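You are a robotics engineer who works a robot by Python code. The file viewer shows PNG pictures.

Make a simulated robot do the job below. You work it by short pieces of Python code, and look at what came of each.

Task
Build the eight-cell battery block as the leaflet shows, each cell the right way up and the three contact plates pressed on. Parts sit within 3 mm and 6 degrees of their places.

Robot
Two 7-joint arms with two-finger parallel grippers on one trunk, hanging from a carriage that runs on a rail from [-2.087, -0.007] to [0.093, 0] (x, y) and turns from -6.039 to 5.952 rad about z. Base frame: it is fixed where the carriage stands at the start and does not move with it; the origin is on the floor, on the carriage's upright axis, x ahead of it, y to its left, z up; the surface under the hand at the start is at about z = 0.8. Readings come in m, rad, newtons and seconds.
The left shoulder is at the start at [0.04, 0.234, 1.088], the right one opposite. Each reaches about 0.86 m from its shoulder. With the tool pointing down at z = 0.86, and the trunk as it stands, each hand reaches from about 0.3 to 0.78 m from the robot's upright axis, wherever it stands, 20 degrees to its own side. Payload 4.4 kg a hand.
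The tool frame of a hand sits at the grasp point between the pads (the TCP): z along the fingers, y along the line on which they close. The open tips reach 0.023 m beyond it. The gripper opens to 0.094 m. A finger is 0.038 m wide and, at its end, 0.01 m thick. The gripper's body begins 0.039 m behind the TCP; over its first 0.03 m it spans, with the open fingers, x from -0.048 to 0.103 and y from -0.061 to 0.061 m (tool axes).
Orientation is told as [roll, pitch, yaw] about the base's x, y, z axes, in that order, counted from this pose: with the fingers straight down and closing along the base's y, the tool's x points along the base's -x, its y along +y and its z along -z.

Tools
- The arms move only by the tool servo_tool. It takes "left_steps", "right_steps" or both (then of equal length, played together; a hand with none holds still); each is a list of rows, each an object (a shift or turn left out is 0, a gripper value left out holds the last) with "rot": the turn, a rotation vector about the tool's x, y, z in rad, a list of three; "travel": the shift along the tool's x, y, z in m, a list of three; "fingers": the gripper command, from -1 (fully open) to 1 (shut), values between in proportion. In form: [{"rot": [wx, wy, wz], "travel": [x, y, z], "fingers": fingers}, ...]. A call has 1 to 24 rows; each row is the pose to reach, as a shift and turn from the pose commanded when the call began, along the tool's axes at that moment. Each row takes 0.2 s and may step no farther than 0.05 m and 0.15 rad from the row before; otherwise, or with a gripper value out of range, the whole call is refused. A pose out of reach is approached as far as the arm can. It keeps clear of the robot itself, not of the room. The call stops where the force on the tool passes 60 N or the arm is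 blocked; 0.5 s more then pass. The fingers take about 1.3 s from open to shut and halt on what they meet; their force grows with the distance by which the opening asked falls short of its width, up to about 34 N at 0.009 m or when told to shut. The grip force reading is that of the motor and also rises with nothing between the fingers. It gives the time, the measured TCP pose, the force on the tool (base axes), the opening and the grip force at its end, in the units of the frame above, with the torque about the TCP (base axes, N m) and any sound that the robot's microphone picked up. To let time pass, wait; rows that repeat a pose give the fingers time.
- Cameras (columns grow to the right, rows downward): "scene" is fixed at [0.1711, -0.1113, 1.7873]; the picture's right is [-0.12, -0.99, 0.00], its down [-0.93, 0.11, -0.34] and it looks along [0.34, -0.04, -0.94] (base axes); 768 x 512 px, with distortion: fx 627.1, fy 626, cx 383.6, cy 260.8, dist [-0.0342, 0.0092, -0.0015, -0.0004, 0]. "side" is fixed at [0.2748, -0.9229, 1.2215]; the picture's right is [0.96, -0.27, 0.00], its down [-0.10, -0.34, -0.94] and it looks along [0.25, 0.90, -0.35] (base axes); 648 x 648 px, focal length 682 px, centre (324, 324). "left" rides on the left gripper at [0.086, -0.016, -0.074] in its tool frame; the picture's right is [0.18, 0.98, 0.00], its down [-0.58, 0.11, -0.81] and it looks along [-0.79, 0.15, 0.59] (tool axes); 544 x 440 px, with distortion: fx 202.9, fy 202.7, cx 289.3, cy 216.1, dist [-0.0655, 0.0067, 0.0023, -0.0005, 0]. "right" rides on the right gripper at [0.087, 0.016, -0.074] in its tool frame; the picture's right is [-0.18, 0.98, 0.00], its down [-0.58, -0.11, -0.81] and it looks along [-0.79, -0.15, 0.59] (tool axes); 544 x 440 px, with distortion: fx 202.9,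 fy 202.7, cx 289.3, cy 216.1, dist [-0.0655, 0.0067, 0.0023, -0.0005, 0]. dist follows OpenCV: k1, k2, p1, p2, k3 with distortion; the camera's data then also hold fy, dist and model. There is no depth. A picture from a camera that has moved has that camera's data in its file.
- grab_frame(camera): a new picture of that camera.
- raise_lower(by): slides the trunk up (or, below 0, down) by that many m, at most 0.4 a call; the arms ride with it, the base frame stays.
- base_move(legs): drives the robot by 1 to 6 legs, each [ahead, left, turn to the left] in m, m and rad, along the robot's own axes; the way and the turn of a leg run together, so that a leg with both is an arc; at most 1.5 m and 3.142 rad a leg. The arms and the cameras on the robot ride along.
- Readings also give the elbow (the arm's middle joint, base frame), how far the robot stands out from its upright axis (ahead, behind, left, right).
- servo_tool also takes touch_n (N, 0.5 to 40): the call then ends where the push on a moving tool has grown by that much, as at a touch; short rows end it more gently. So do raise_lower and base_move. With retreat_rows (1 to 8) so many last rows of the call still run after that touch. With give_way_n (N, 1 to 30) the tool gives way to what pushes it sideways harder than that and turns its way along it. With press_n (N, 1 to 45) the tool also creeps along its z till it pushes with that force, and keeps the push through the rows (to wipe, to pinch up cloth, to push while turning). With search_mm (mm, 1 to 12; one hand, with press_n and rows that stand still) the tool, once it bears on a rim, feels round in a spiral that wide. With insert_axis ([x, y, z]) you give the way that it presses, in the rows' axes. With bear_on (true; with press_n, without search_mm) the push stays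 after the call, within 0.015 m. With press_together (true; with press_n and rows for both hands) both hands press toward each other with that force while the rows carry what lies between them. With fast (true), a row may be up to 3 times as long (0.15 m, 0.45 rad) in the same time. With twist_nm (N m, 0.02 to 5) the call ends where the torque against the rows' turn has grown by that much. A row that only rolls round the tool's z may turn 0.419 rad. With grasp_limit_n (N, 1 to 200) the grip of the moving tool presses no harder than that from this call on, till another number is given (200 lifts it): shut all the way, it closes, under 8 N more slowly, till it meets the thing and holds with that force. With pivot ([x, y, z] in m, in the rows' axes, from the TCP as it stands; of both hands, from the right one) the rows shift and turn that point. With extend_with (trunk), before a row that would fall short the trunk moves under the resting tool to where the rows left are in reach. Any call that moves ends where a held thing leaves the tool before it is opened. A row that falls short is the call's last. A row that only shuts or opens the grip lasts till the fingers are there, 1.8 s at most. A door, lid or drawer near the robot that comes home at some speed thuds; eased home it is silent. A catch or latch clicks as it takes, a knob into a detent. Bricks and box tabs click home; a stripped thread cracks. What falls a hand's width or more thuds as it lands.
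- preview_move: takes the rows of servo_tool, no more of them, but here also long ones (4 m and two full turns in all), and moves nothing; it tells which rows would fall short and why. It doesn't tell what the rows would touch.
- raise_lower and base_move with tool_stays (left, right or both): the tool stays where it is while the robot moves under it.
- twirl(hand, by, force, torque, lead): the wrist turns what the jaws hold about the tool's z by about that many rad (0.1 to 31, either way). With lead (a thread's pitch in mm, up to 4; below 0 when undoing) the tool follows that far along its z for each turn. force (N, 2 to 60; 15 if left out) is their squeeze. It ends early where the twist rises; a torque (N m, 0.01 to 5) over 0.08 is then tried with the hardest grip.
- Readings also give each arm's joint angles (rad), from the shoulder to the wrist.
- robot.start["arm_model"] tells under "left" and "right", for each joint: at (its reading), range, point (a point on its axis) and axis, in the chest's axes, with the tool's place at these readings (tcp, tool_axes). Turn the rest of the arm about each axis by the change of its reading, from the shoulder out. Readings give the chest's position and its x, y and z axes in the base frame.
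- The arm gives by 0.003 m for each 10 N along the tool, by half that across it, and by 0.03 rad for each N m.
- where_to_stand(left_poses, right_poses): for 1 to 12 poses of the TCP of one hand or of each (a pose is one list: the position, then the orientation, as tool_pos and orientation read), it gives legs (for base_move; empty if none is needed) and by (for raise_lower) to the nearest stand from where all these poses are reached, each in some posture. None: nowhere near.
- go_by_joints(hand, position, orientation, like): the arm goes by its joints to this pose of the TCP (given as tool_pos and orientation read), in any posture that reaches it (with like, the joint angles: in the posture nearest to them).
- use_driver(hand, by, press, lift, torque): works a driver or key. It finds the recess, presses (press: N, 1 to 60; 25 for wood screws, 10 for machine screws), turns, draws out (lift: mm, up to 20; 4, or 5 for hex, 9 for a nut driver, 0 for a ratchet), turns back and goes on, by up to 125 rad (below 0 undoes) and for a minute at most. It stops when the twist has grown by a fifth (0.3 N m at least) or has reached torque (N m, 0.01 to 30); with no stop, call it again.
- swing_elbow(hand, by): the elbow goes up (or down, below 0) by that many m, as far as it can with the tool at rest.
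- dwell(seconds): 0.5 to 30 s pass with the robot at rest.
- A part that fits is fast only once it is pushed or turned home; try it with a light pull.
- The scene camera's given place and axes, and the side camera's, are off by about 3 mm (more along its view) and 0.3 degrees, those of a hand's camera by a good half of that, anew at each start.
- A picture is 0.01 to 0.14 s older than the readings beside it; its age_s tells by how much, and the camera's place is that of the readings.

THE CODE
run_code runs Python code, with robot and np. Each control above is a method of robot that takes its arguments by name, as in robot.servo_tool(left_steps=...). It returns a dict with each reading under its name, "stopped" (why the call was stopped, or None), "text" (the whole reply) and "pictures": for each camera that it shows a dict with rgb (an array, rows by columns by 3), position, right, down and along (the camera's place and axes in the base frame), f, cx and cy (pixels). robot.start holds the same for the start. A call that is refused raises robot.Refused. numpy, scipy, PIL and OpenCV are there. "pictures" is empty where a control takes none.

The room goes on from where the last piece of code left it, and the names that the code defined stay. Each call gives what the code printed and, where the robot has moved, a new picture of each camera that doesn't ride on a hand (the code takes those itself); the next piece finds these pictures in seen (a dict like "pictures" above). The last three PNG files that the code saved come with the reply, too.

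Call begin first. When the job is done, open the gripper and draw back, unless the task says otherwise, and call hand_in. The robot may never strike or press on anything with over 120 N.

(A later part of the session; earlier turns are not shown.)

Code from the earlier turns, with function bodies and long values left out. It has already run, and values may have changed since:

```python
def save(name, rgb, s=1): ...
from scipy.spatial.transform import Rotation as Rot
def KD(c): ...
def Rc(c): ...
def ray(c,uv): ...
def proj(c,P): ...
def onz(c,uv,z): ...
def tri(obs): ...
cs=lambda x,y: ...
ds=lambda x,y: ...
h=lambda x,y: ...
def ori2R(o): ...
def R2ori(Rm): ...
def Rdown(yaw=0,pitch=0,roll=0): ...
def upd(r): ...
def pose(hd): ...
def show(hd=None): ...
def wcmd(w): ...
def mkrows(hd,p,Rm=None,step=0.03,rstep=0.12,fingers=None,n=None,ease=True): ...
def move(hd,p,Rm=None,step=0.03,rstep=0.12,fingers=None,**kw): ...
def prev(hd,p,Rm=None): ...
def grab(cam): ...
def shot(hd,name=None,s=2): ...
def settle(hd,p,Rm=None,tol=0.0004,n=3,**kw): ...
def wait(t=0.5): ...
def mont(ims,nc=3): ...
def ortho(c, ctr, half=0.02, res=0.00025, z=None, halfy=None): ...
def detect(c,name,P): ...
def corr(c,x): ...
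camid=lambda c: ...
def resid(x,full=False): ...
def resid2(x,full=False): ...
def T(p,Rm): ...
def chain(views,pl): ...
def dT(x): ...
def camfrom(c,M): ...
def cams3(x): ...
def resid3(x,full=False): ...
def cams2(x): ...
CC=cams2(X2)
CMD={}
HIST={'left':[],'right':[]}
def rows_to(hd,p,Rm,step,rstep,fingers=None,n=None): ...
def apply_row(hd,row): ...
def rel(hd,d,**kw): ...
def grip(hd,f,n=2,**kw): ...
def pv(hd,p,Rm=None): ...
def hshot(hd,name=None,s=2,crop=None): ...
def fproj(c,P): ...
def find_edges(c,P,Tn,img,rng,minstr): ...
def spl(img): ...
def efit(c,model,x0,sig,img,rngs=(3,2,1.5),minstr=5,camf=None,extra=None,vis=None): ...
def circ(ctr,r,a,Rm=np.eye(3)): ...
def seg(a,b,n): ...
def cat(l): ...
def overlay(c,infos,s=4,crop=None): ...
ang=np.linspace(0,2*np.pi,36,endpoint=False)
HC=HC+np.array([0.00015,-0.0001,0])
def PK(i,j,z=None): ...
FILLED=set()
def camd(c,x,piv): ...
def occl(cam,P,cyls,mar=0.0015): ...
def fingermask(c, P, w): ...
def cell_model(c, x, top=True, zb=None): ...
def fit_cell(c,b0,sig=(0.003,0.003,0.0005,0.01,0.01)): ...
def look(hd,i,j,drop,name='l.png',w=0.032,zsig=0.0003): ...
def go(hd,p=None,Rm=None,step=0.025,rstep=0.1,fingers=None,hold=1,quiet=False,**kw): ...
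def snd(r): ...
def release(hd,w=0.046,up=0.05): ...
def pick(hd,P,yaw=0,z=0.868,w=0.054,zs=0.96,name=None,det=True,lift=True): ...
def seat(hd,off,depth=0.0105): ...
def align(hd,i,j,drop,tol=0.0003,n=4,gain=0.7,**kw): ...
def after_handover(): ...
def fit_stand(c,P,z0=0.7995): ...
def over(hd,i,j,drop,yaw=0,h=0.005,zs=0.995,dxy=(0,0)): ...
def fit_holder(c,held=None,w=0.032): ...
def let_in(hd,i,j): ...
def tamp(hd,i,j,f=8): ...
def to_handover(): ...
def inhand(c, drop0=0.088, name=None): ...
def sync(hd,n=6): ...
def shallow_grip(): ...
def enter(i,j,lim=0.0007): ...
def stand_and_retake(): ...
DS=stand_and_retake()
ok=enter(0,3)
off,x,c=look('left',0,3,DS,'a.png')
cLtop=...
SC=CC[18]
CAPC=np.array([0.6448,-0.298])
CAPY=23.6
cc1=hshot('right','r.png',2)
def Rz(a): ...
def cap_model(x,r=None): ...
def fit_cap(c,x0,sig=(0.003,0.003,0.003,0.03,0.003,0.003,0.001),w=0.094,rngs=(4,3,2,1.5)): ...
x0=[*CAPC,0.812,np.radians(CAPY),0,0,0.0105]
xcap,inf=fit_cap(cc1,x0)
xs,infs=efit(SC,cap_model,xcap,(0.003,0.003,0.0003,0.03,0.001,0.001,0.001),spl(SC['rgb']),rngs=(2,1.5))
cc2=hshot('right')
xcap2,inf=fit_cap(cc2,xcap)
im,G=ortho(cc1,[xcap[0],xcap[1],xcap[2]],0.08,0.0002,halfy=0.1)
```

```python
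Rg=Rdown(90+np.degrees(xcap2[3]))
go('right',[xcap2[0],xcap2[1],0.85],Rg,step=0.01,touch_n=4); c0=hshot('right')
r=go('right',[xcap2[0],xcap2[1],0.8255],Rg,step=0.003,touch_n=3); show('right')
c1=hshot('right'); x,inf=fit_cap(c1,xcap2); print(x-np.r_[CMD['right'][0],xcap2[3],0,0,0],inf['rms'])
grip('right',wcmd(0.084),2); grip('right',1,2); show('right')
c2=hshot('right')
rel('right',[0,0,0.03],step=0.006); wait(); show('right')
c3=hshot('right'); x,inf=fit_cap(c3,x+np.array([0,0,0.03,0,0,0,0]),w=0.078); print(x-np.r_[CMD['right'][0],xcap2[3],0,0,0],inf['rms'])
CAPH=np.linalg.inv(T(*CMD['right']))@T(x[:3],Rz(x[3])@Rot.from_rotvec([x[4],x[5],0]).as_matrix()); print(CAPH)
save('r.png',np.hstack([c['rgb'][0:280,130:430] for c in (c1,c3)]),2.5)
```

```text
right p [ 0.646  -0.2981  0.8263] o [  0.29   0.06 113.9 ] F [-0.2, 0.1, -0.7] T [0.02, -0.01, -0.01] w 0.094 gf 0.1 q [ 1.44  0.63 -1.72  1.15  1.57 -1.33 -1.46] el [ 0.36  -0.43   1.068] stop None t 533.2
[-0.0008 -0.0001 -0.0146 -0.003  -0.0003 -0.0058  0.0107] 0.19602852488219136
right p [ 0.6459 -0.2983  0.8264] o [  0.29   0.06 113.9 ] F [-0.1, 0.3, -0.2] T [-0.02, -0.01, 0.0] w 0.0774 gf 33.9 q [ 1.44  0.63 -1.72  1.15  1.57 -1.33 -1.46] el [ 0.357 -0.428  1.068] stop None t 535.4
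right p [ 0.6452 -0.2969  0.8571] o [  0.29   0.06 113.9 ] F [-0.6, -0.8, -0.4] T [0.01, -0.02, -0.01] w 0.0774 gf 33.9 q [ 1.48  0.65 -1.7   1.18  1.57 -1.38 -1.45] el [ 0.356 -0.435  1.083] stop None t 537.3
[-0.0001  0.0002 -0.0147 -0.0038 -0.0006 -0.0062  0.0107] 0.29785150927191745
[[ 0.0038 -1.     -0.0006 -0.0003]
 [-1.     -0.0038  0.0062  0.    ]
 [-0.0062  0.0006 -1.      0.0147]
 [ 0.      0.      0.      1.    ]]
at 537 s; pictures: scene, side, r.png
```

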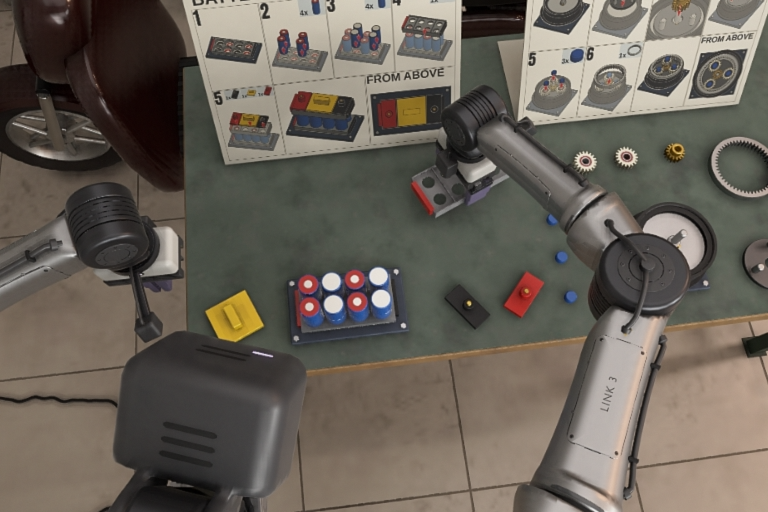

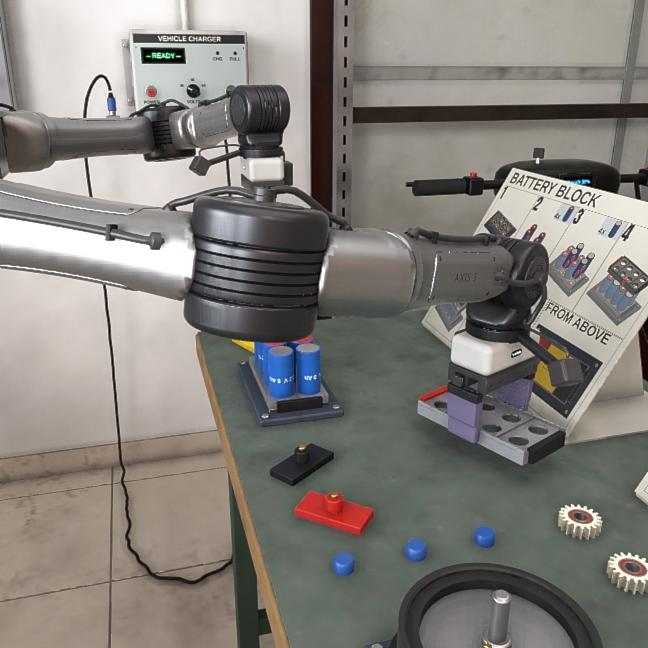

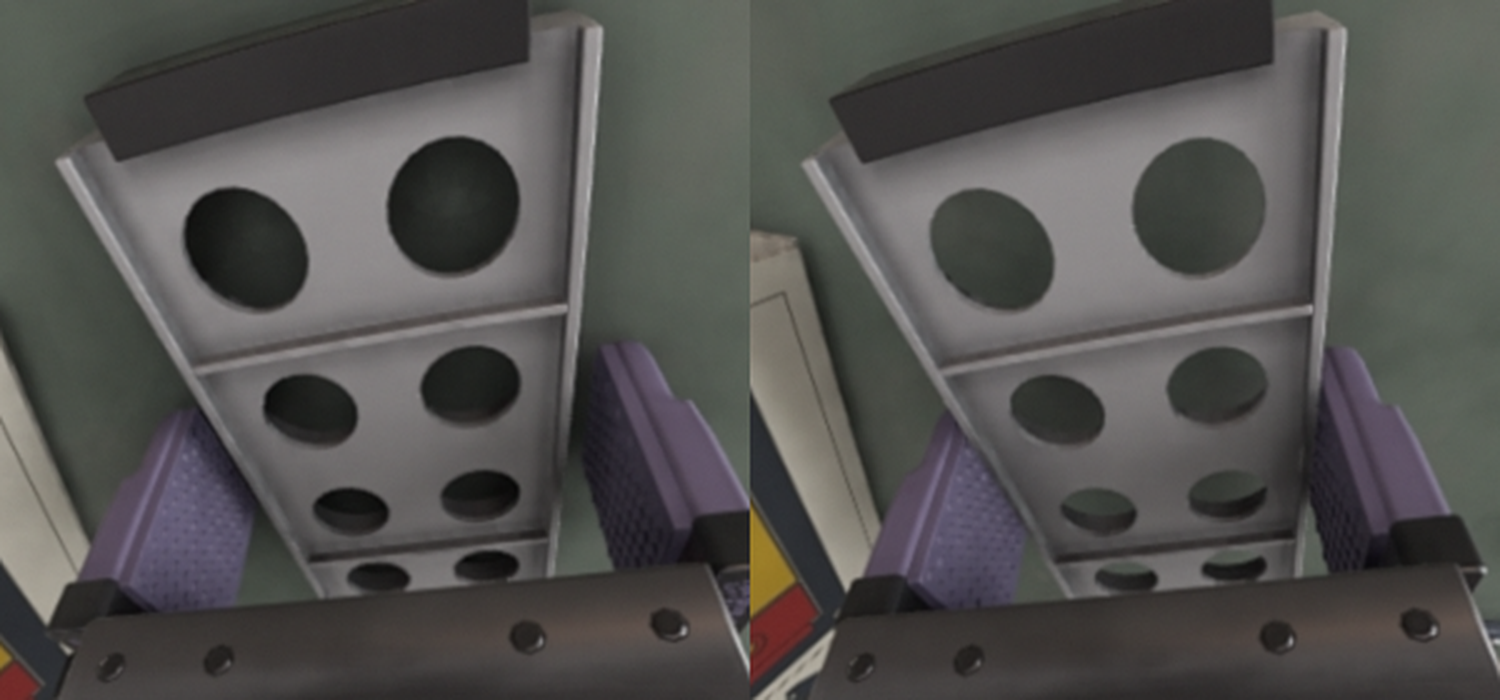

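```python
HIST['right']=HIST['right'][-6:]; sync('right',6)
go('left',[0.47,0.22,1.0],Rdown(0))
def capTool(z,dx=0,dy=0,dyaw=0):
    M=T([HC[0]+dx,HC[1]+dy,z],Rz(dyaw))@np.linalg.inv(CAPH); return M[:3,3],M[:3,:3]
go('right',[*CMD['right'][0][:2],0.96],step=0.015)
p,Rm=capTool(0.945); print(p,np.degrees(R2ori(Rm)))
print(pv('right',p+[0,0.05,0],Rm))
go('right',p+[0,0.05,0],Rm,step=0.02); wait(); ca=hshot('right')
go('right',p,Rm,step=0.015); p,Rm=capTool(0.919); go('right',p,Rm,step=0.007,touch_n=3); wait(); show('right')
cb=hshot('right')
save('r.png',np.hstack([c['rgb'][0:280,110:450] for c in (ca,cb)]),2.3)
```

```text
sync right [-0.   1.3  1.2 -2.8  4.1  1.1]
[ 0.4537 -0.0836  0.9597] [ 0.353  -0.0331 90.2157]
every row is in reach
right p [ 0.4531 -0.0839  0.9327] o [ 0.06 -0.17 90.41] F [-0.5, 0.2, -0.9] T [-0.01, -0.02, 0.0] w 0.0774 gf 33.9 q [ 1.63  0.54 -1.7   1.97  1.58 -1.46 -0.15] el [ 0.378 -0.404  1.131] stop None t 548.2
at 548 s; pictures: scene, side, r.png
```

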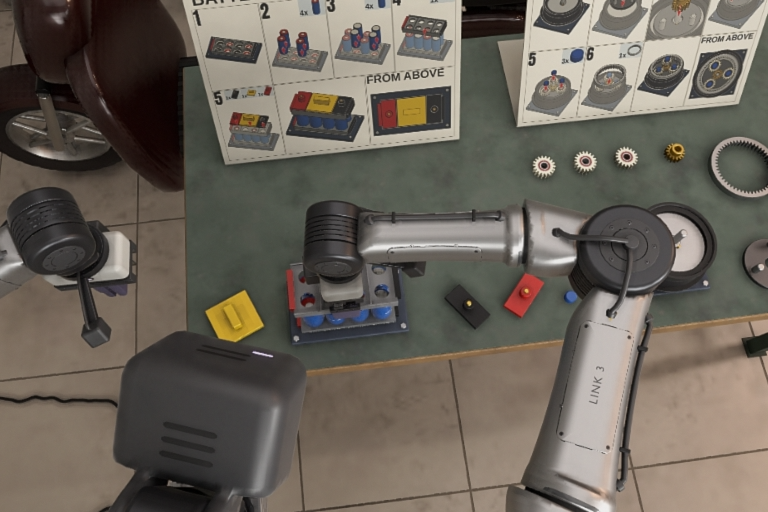

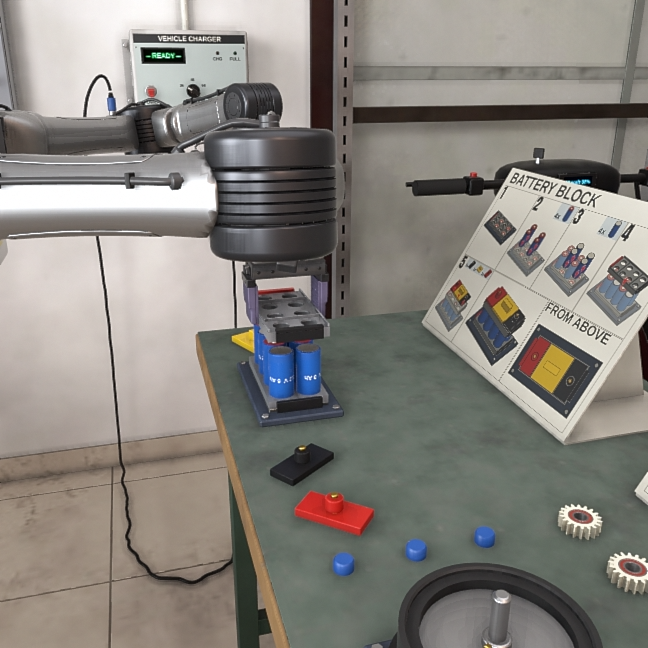

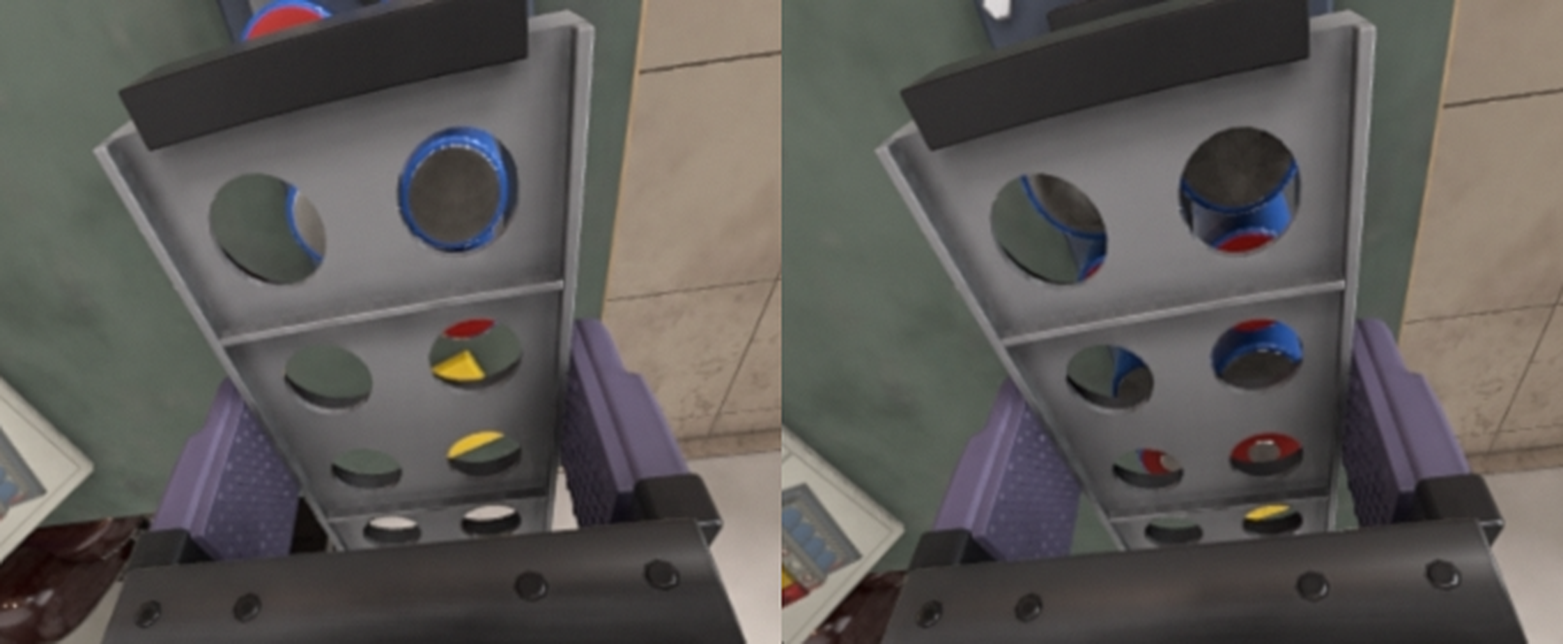

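```python
ZT=0.8828
ang2=np.linspace(0,2*np.pi,72,endpoint=False)
def tops_model(x):
    Rm=Rz(x[3]); l=[]
    for i in(0,1):
        for j in range(4):
            ctr=np.array([HC[0]+x[0],HC[1]+x[1],ZT+x[2]])+Rm@[(i-.5)*0.036,(1.5-j)*0.036,0]
            if j%2: l.append(circ(ctr,0.0143,ang2))
            else: l+= [circ(ctr-[0,0,0.0003],RRED,ang2),circ(ctr,RBUT,ang)]
    return cat(l)
# calibrate the tops' model in the left camera's picture of the bare cells
RRED=0.0147; RBUT=0.0064
ch,x,inf=fit_holder(cLtop,None,0.004); print(x*1000,inf['rms'])
for i,j in [(0,3),(0,2),(0,1),(0,0),(1,1),(1,0)]:
    for r0 in ([0.0143] if j%2 else [0.0147,0.0064]):
        xx,inf=efit(ch,lambda x:circ(PK(i,j,ZT)+[x[0],x[1],0],x[2],ang),[0,0,r0],[0.001,0.001,0.001],spl(ch['rgb']),rngs=(2,1.5),vis=lambda cam,P:fingermask(cLtop,P,0.004))
        print(i,j,np.round(xx*1000,2),round(inf['rms'],2))
def cap_off(name='r.png'):
    c=hshot('right'); Mc=c['cmd']@CAPH
    def vis(cam,P):
        o=(cam['position']-Mc[:3,3])@Mc[:3,:3]; Q=(P-Mc[:3,3])@Mc[:3,:3]; ok=fingermask(c,P,0.078)
        holes=np.array([[(i-.5)*0.036,(1.5-j)*0.036] for i in(0,1) for j in range(4)])
        for zz,rr in((0,0.0096),(-0.002,0.0096),(-0.011,0.0155)):
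            s=(zz-Q[:,2])/(o[2]-Q[:,2]); G=Q[:,:2]+s[:,None]*(o[:2]-Q[:,:2])
            ok&=(np.linalg.norm(G[:,None]-holes[None],axis=2).min(1)<rr)|(s<0)
        return ok
    x,inf=efit(c,tops_model,np.zeros(4),[0.002,0.002,0.0008,0.01],spl(c['rgb']),rngs=(4,3,2,1.5),vis=vis,minstr=6)
    d=np.array([HC[0]+x[0],HC[1]+x[1],ZT+x[2]])-Mc[:3,3]; dyaw=x[3]-Rot.from_matrix(Mc[:3,:3]).as_rotvec()[2]
    print('cells - cap',np.round(d*1000,2),'yaw mrad %.1f'%(dyaw*1000),'rms %.2f n %d'%(inf['rms'],inf['n']),'sd',np.round(np.sqrt(np.diag(inf['cov']))*1000,2))
    inf={k:(v[inf['ok']] if k in('uv','e','ok') else v) for k,v in inf.items()}
    if name: save(name,overlay(c,[inf],4,(0,260,140,400)))
    return d,dyaw
d,dyaw=cap_off('a.png')
p,Rm=capTool(0.898); go('right',p,Rm,step=0.004,touch_n=3); wait(); show('right')
d,dyaw=cap_off()
```

```text
[ 0.4468  0.7669  0.0927 -1.631  -0.0231  0.1675] 0.1119631428353788
0 3 [-0.03  0.18 14.21] 0.17
0 2 [-0.34  0.6  15.  ] 0.27
0 2 [-0.66  0.18  6.67] 0.2
0 1 [ 0.05  0.36 14.76] 0.2
0 0 [-0.15 -0.15 14.39] 0.22
0 0 [-0.08  0.2   6.77] 0.22
1 1 [-0.93 -0.16 14.87] 0.25
1 0 [-0.75 -0.83 14.16] 0.13
1 0 [-0.51 -0.69  6.78] 0.2
cells - cap [ -0.86   1.66 -35.58] yaw mrad -11.0 rms 0.52 n 162 sd [0.05 0.09 0.15 0.9 ]
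right p [ 0.4537 -0.0849  0.912 ] o [ 0.06 -0.17 90.3 ] F [-0.6, -0.3, -0.5] T [0.0, -0.02, 0.03] w 0.0774 gf 33.9 q [ 1.6   0.54 -1.72  1.97  1.54 -1.44 -0.15] el [ 0.38  -0.4    1.118] stop None t 550.3
cells - cap [ -0.94   1.03 -13.66] yaw mrad 11.9 rms 0.35 n 121 sd [0.07 0.13 0.15 1.26]
at 550 s; pictures: scene, side, a.png, r.png
```

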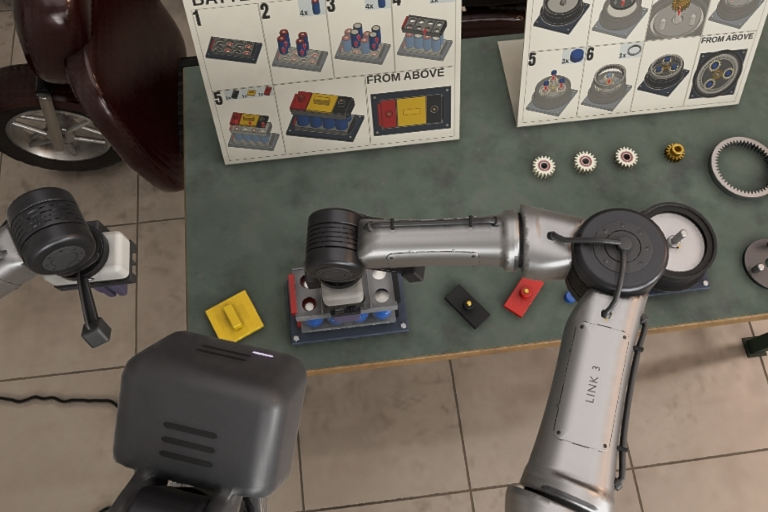

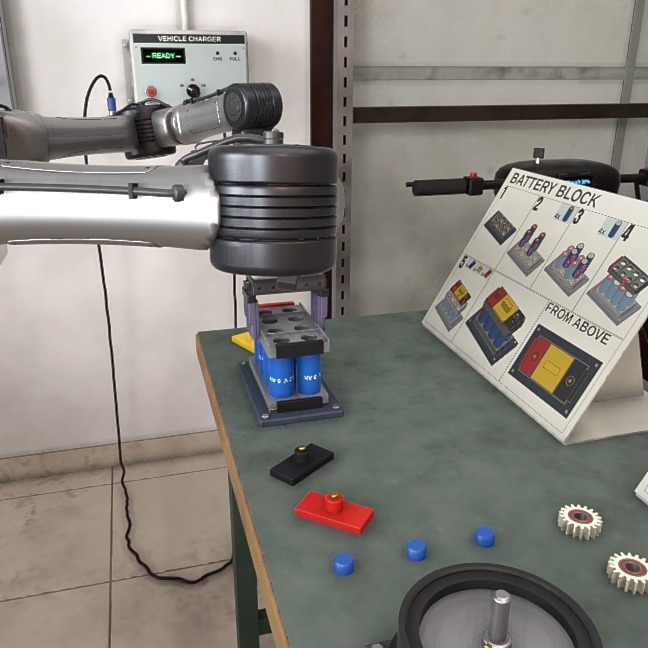

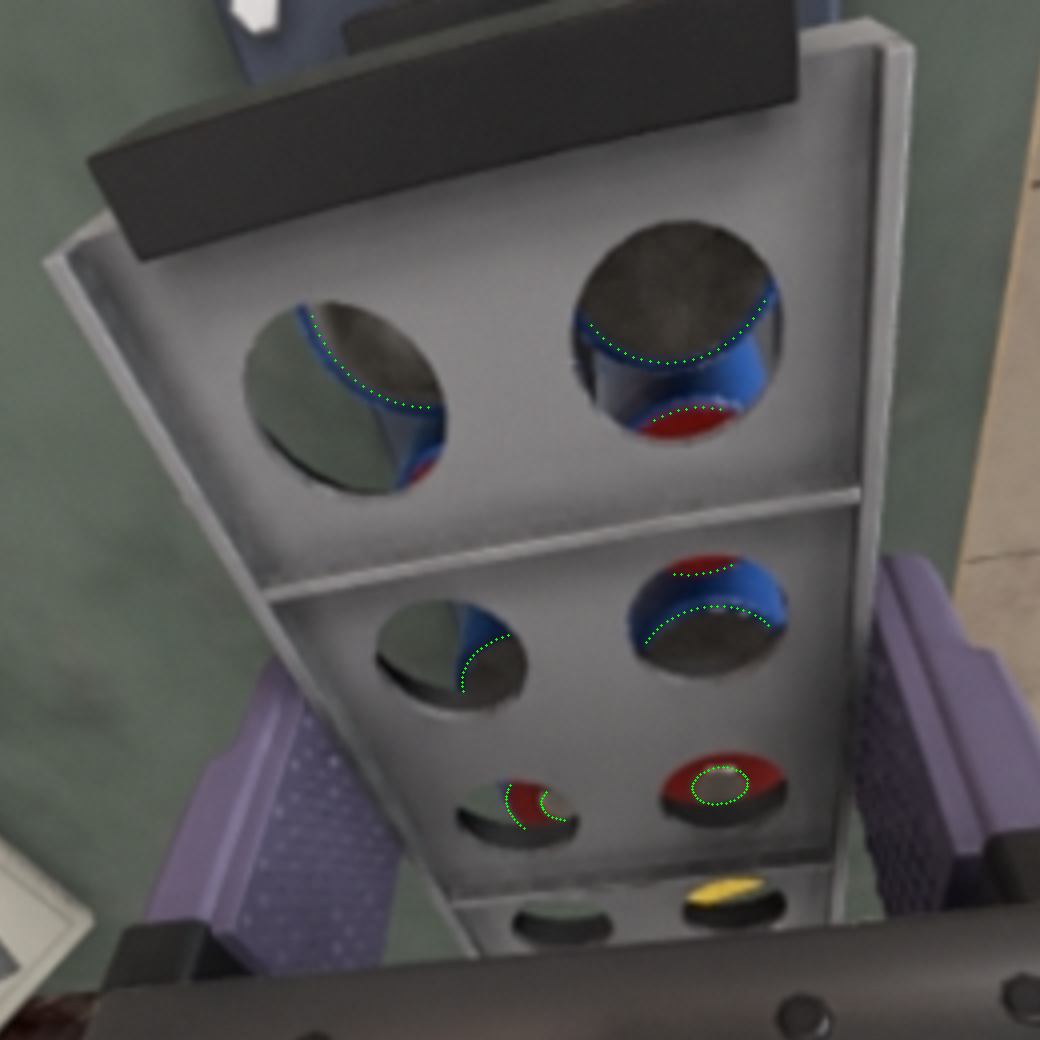

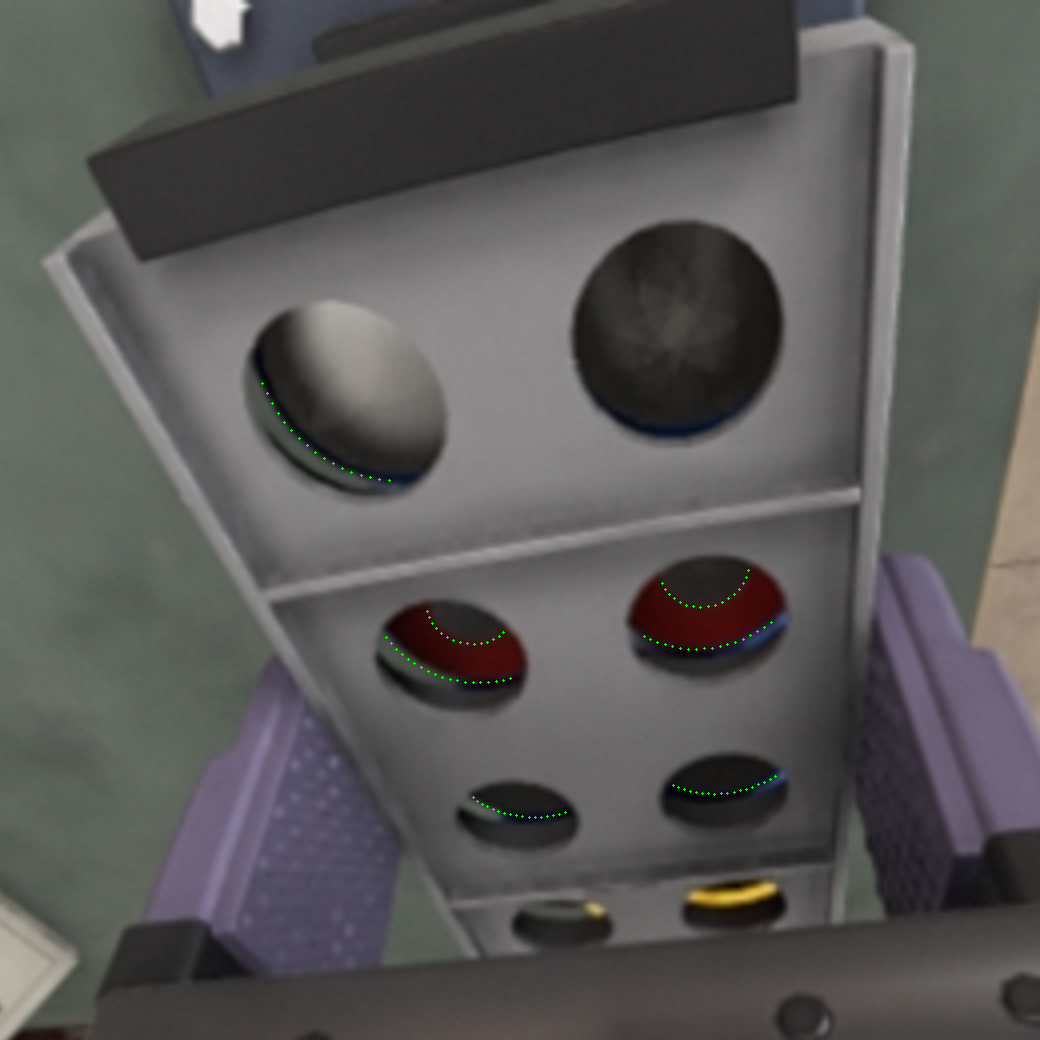

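```python
def sshot():
    c=dict(SC); c['rgb']=grab('scene')['rgb']; return c
def cap_scene(z,name=None,js=(0,3)):
    c=sshot()
    mod=lambda x:cat([circ(np.array([HC[0]+x[0],HC[1]+x[1],z])+Rz(x[2])@[(i-.5)*0.036,(1.5-j)*0.036,0],0.0105,ang) for i in(0,1) for j in js])
    x,inf=efit(c,mod,np.zeros(3),[0.002,0.002,0.02],spl(c['rgb']),rngs=(1.5,1.2),minstr=5)
    print('scene: cap - holder',np.round(x*1000,2),inf['rms'],inf['n'])
    if name: save(name,overlay(c,[inf],8,(250,350,280,420)))
    return x
cap_scene(0.8975,'a.png')
RO=Rdown(-90); RO=Rot.from_rotvec([np.radians(-25),0,0]).as_matrix()@RO
print(RO)
print(pv('left',[0.453,0.12,0.97],RO))
go('left',[0.453,0.14,0.99],RO,fingers=-1); go('left',[0.453,0.085,0.955],RO,step=0.015,touch_n=4); wait(); show('left')
co=hshot('left','l.png',2)
```

```text
scene: cap - holder [ 0.15 -1.13  3.41] 0.21409242603612993 123
[[-0.      1.      0.    ]
 [ 0.9063  0.     -0.4226]
 [-0.4226 -0.     -0.9063]]
every row is in reach
left p [0.4543 0.0854 0.9544] o [  0.11 -25.1  -89.9 ] F [0.3, -0.8, 0.1] T [-0.02, -0.01, 0.04] w 0.0939 gf 0.0 q [ 1.3   0.7  -1.27  2.04  1.55 -1.35 -0.28] el [0.338 0.454 1.041] stop None t 557.5
at 558 s; pictures: scene, side, a.png, l.png
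```

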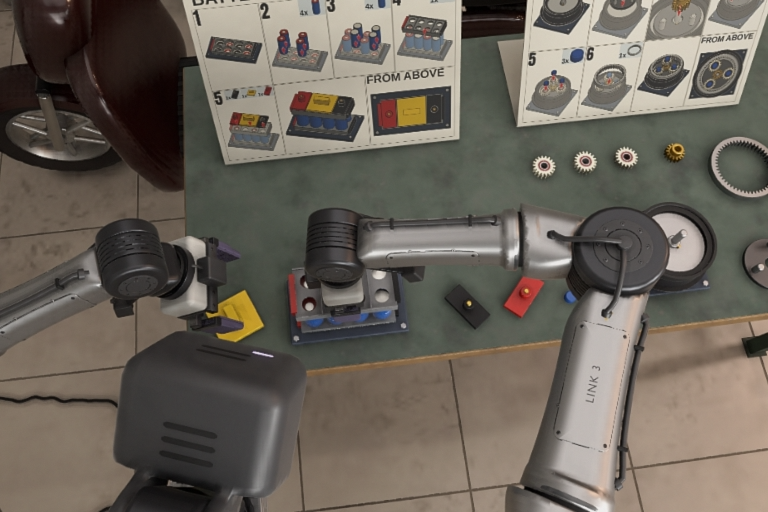

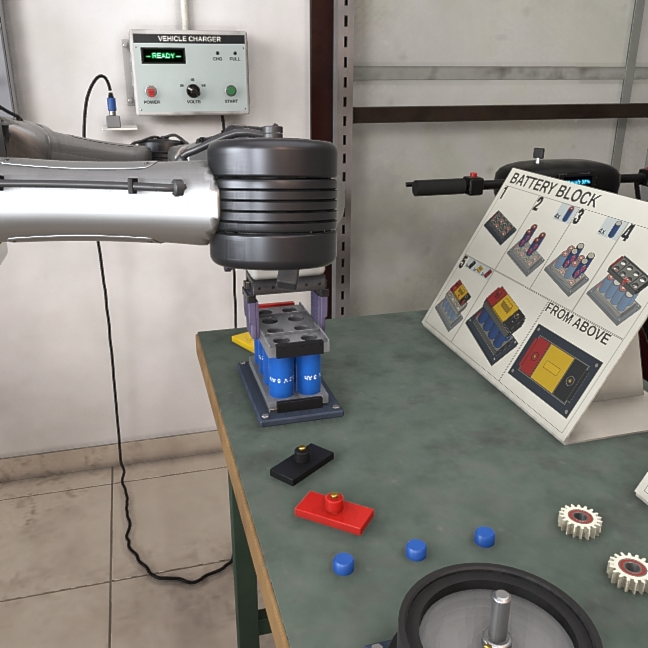

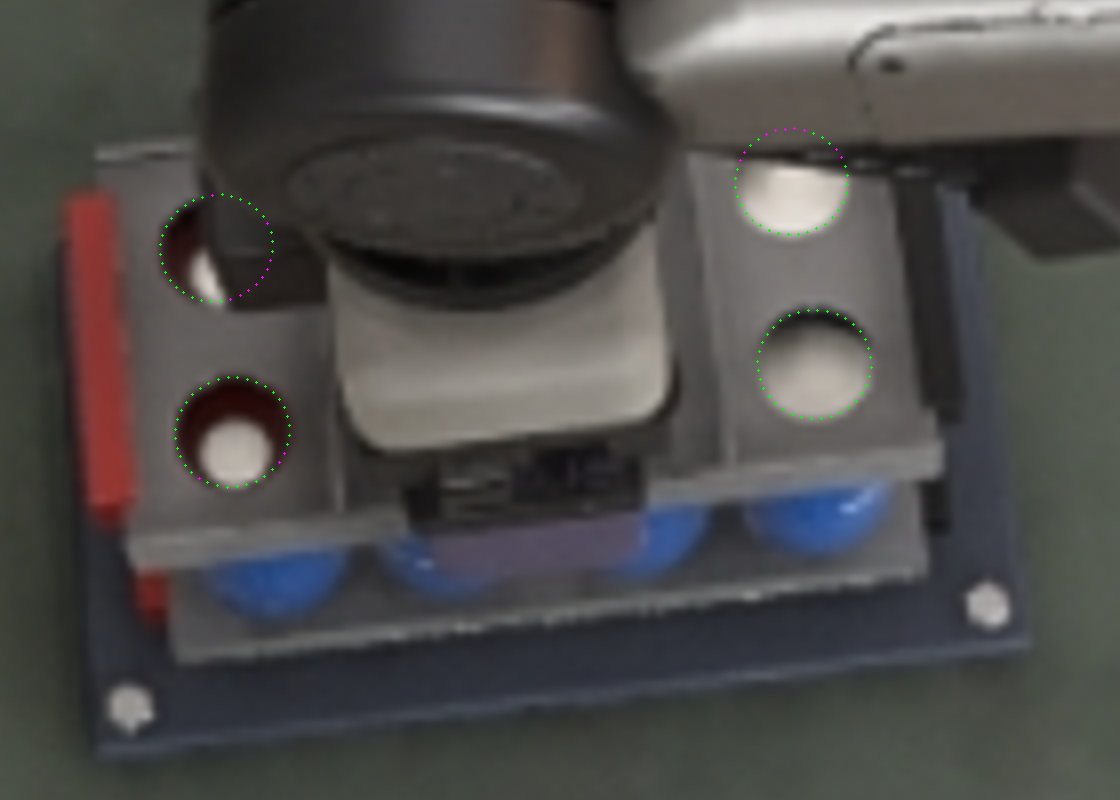

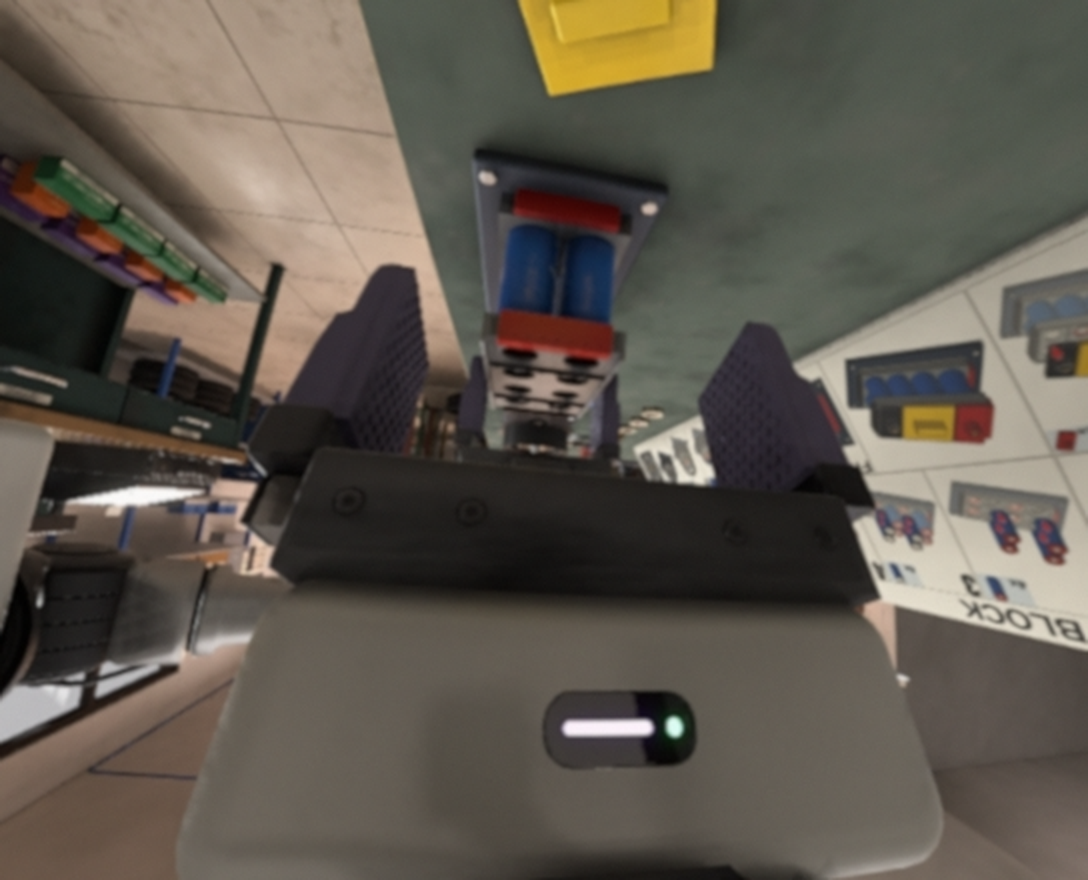

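```python
p,Rm=capTool(0.898,-0.0005,0.0012,-0.003); go('right',p,Rm); wait(); cap_scene(0.8975); d,dyaw=cap_off(None)
z0=CMD['right'][0][2]
r=rel('right',[0,0,-0.016],step=0.001,touch_n=4); show('right'); snd(r); print('down',(z0-CMD['right'][0][2])*1000)
d,dyaw=cap_off()
co=hshot('left','l.png',5,(60,240,200,360))
```

```text
scene: cap - holder [ 0.1  -0.12 -4.5 ] 0.2630879367588933 126
cells - cap [ -0.99   0.69 -14.5 ] yaw mrad 18.4 rms 0.45 n 124 sd [0.08 0.14 0.17 1.64]
STOPPED: stopped in row 14 (right hand): the force on the tool changed by as much as was asked; the
right p [ 0.4527 -0.0819  0.9004] o [ 0.17 -0.06 89.9 ] F [0.0, 0.2, -0.1] T [-0.04, 0.01, 0.02] w 0.0774 gf 33.8 q [ 1.59  0.53 -1.74  1.96  1.52 -1.41 -0.14] el [ 0.379 -0.397  1.114] stop stopped in row 14 (right hand): the force on the tool changed by as much as was asked; the commanded pose now lies on the row's line, as far along as the tool got t 561.9
down 12.276203414344433
cells - cap [-0.34  0.37 -1.96] yaw mrad 4.2 rms 0.29 n 72 sd [0.06 0.13 0.16 2.64]
at 562 s; pictures: scene, side, r.png, l.png
```

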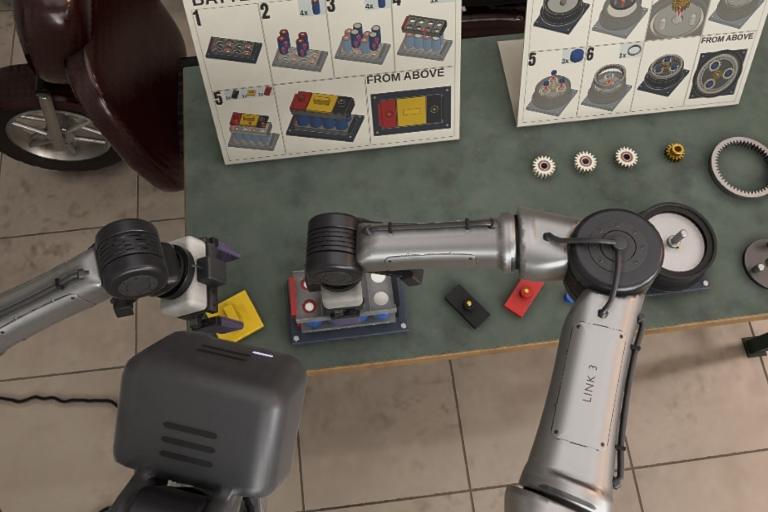

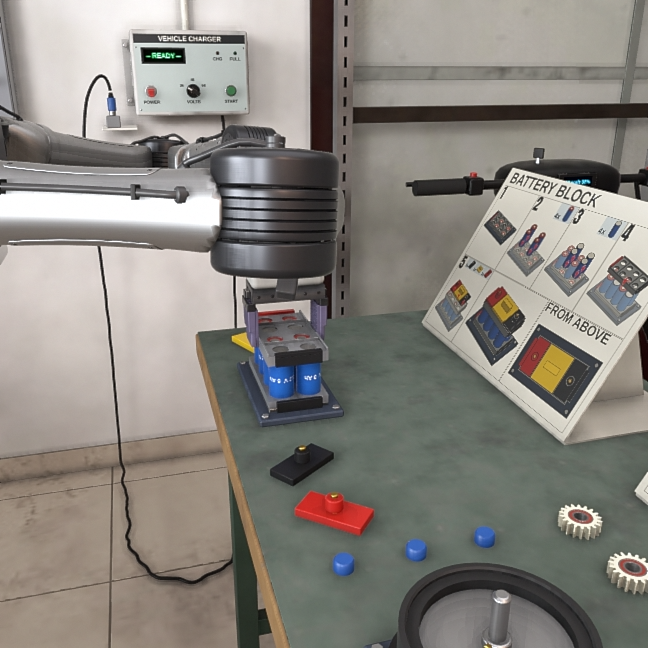

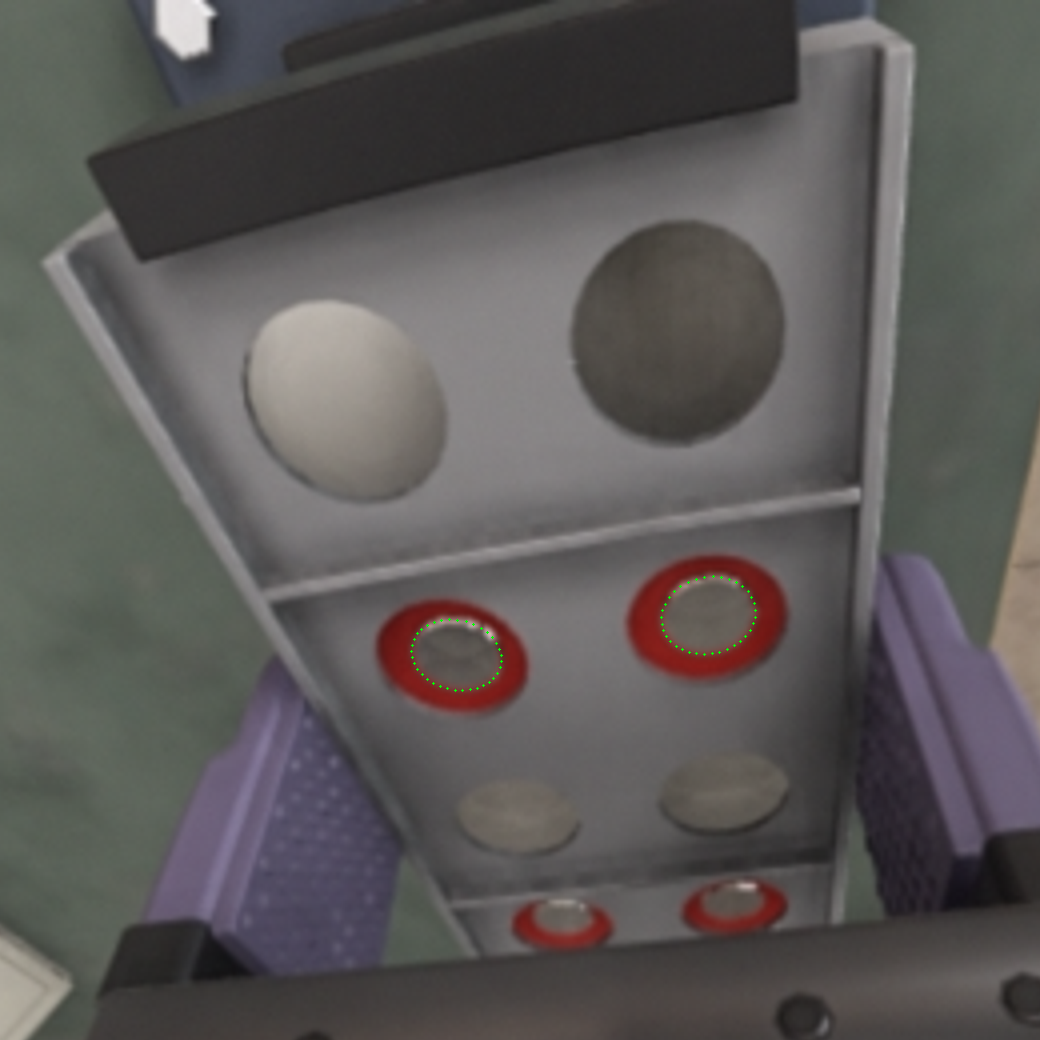

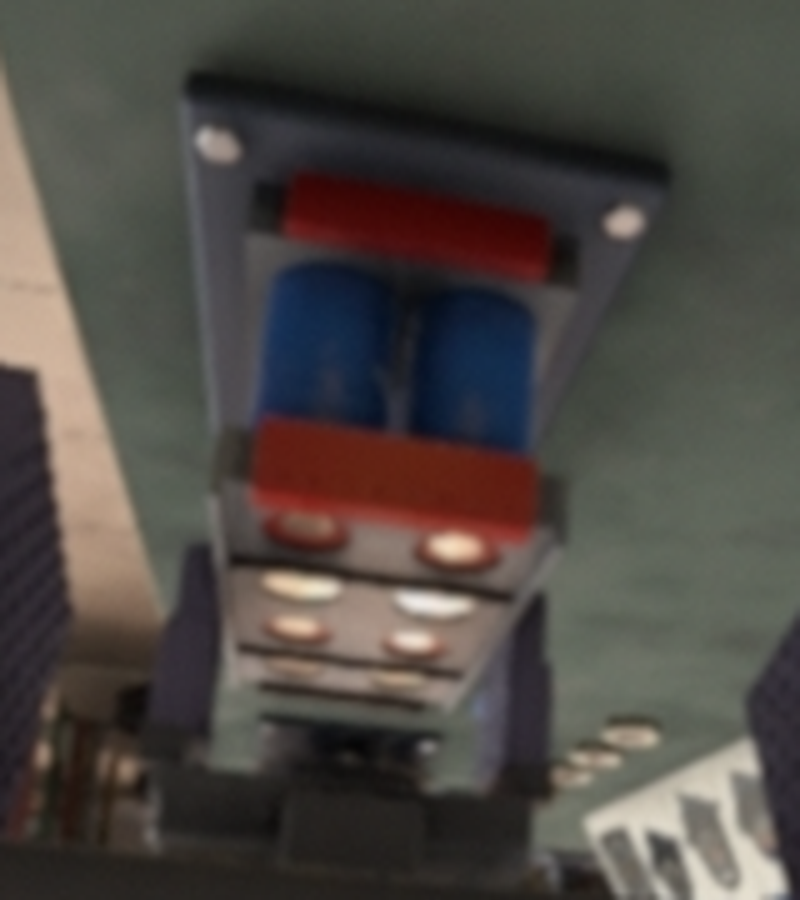

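```python
z0=CMD['right'][0][2]
r=rel('right',[0,0,-0.008],step=0.001,touch_n=15); show('right'); snd(r); print('down',(z0-CMD['right'][0][2])*1000)
d,dyaw=cap_off(None)
grip('right',wcmd(0.085),2); grip('right',-1,2); rel('right',[0,0,0.03],step=0.006); show('right')
go('left',[0.453,0.16,1.0],RO)
rel('right',[0,0,0.03]); wait(); cR1=hshot('right')
rel('right',[0,-0.04,0.0]); wait(); cR2=hshot('right')
for c in(cR1,cR2):
    x,inf=fit_cap(c,[HC[0],HC[1],0.885,0,0,0,0.0105]); print(np.round((x-np.r_[HC[:2],0,0,0,0,0])*1000,1),inf['rms'])
save('r.png',np.hstack([c['rgb'][0:280,130:430] for c in (cR1,cR2)]),2.5)
```

```text
STOPPED: stopped in row 8 (right hand): the force on the tool changed by as much as was asked; the 
right p [ 0.4527 -0.0814  0.9004] o [ 0.17 -0.06 89.9 ] F [-1.4, -1.2, 0.2] T [0.04, 0.0, -0.01] w 0.0774 gf 33.6 q [ 1.58  0.53 -1.74  1.96  1.52 -1.42 -0.14] el [ 0.379 -0.397  1.114] stop stopped in row 8 (right hand): the force on the tool changed by as much as was asked; the commanded pose now lies on the row's line, as far along as the tool got t 564.0
down 0.0
cells - cap [-0.41  0.09 -2.15] yaw mrad 3.7 rms 0.24 n 72 sd [0.06 0.13 0.16 2.39]
right p [ 0.4526 -0.0824  0.9301] o [ 0.11 -0.06 89.9 ] F [-0.2, -0.3, -0.4] T [0.02, -0.04, 0.01] w 0.0937 gf 0.0 q [ 1.63  0.54 -1.7   1.97  1.58 -1.46 -0.14] el [ 0.375 -0.4    1.128] stop None t 567.5
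[ -1.2   1.3 885.5  -3.2  -3.1   4.7  10.6] 0.35848274174141687
[ -0.8   1.4 886.4  -1.   -4.7   3.5  10.8] 0.3667619347668342
at 572 s; pictures: scene, side, r.png
```

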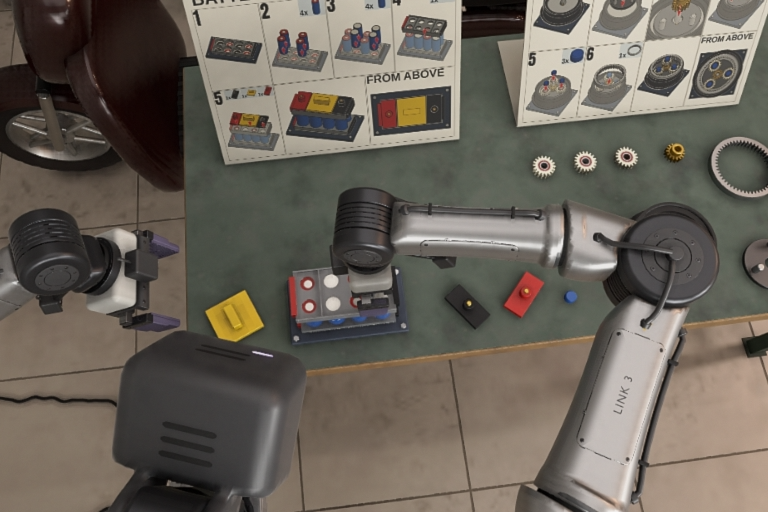

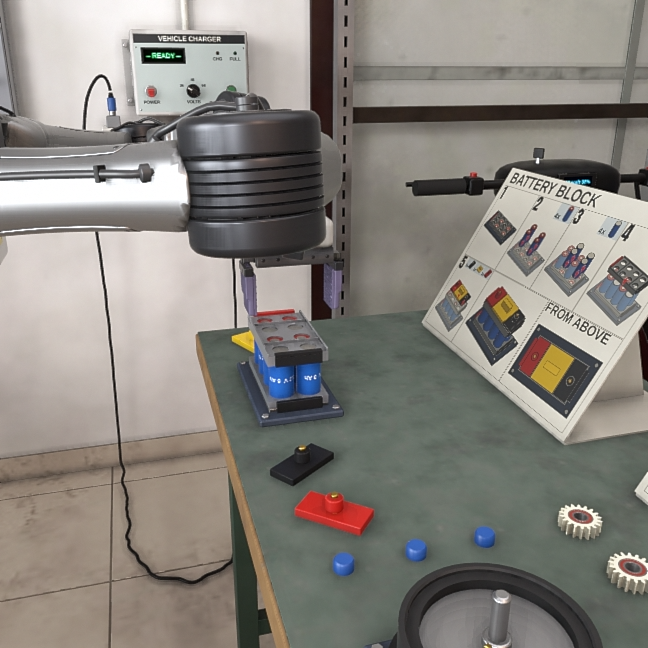

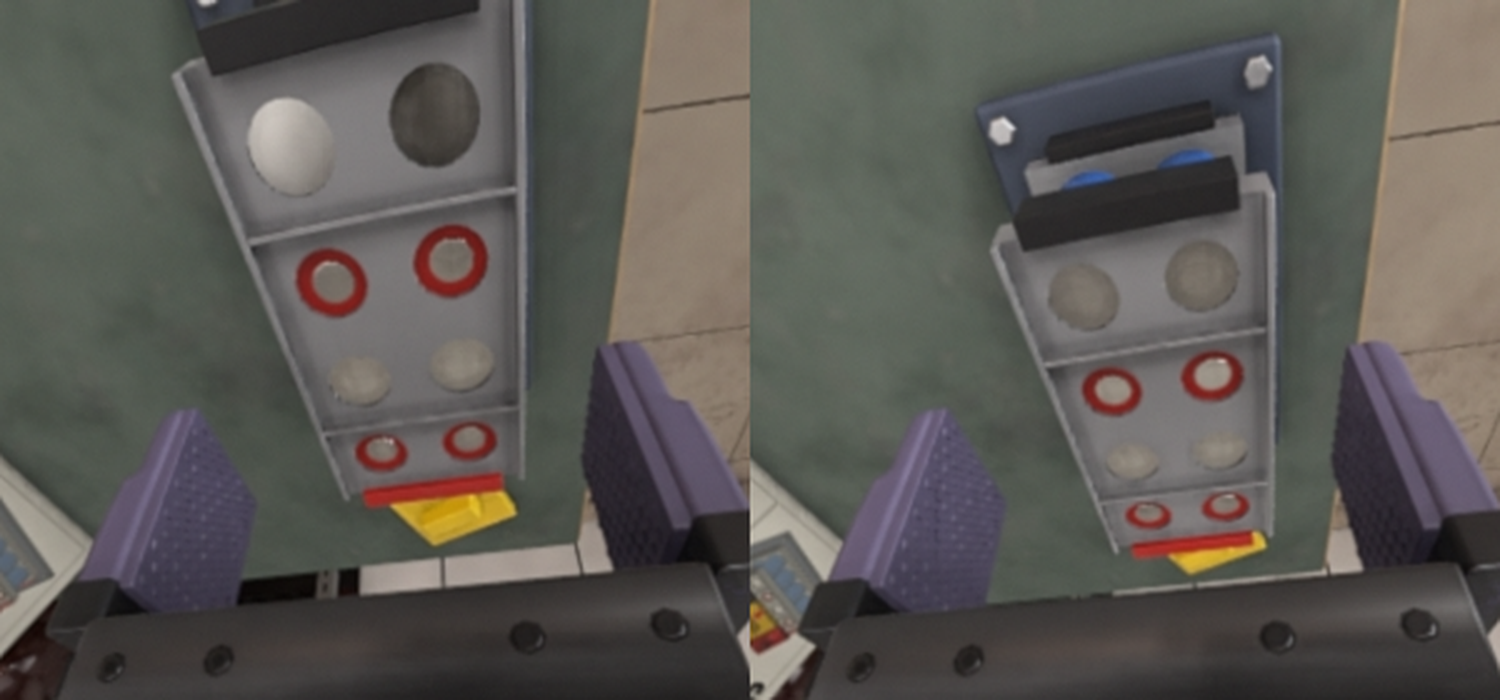

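```python
go('right',[0.45,-0.22,0.98],Rdown(45)); go('right',[0.45,-0.32,0.93],Rdown(0)); wait(); sync('right',4); cP=hshot('right'); show('right')
def grid(im,half,hy,res,step=0.01):
    im=im.copy()
    for k in np.arange(-10,11):
        v=int(round((half+k*step)/res)); u=int(round((hy+k*step)/res))
        if 0<=v<im.shape[0]: im[v,:12]=(255,255,0)
        if 0<=u<im.shape[1]: im[:12,u]=(255,255,0)
    return im
im,G=ortho(cP,[0.435,-0.325,0.807],0.06,0.0002,halfy=0.1); save('a.png',grid(im,0.06,0.1,0.0002))
xk,inf=fit_cap(cR2,[HC[0],HC[1],0.885,0,0,0,0.0105])
im,G=ortho(cR2,[xk[0],xk[1],xk[2]+0.004],0.05,0.0002,halfy=0.1); save('b.png',grid(im,0.05,0.1,0.0002))
im,G=ortho(CC[8],[0.43,0.085,0.807],0.06,0.0002); im2,G=ortho(SC,[0.43,0.085,0.807],0.06,0.0002); save('c.png',np.hstack([im,im2]))
```

```text
sync right [ 0.6 -0.7 -1.6  3.4 -3.9 -1.6]
right p [ 0.4506 -0.3204  0.9281] o [ 0.34 -0.29 -0.06] F [-0.2, 0.0, -0.1] T [0.01, 0.0, -0.04] w 0.0937 gf 0.1 q [ 1.63  1.13 -1.72  2.05  1.55 -1.47  0.92] el [ 0.225 -0.558  1.12 ] stop None t 576.5
at 577 s; pictures: scene, side, a.png, b.png, c.png
```

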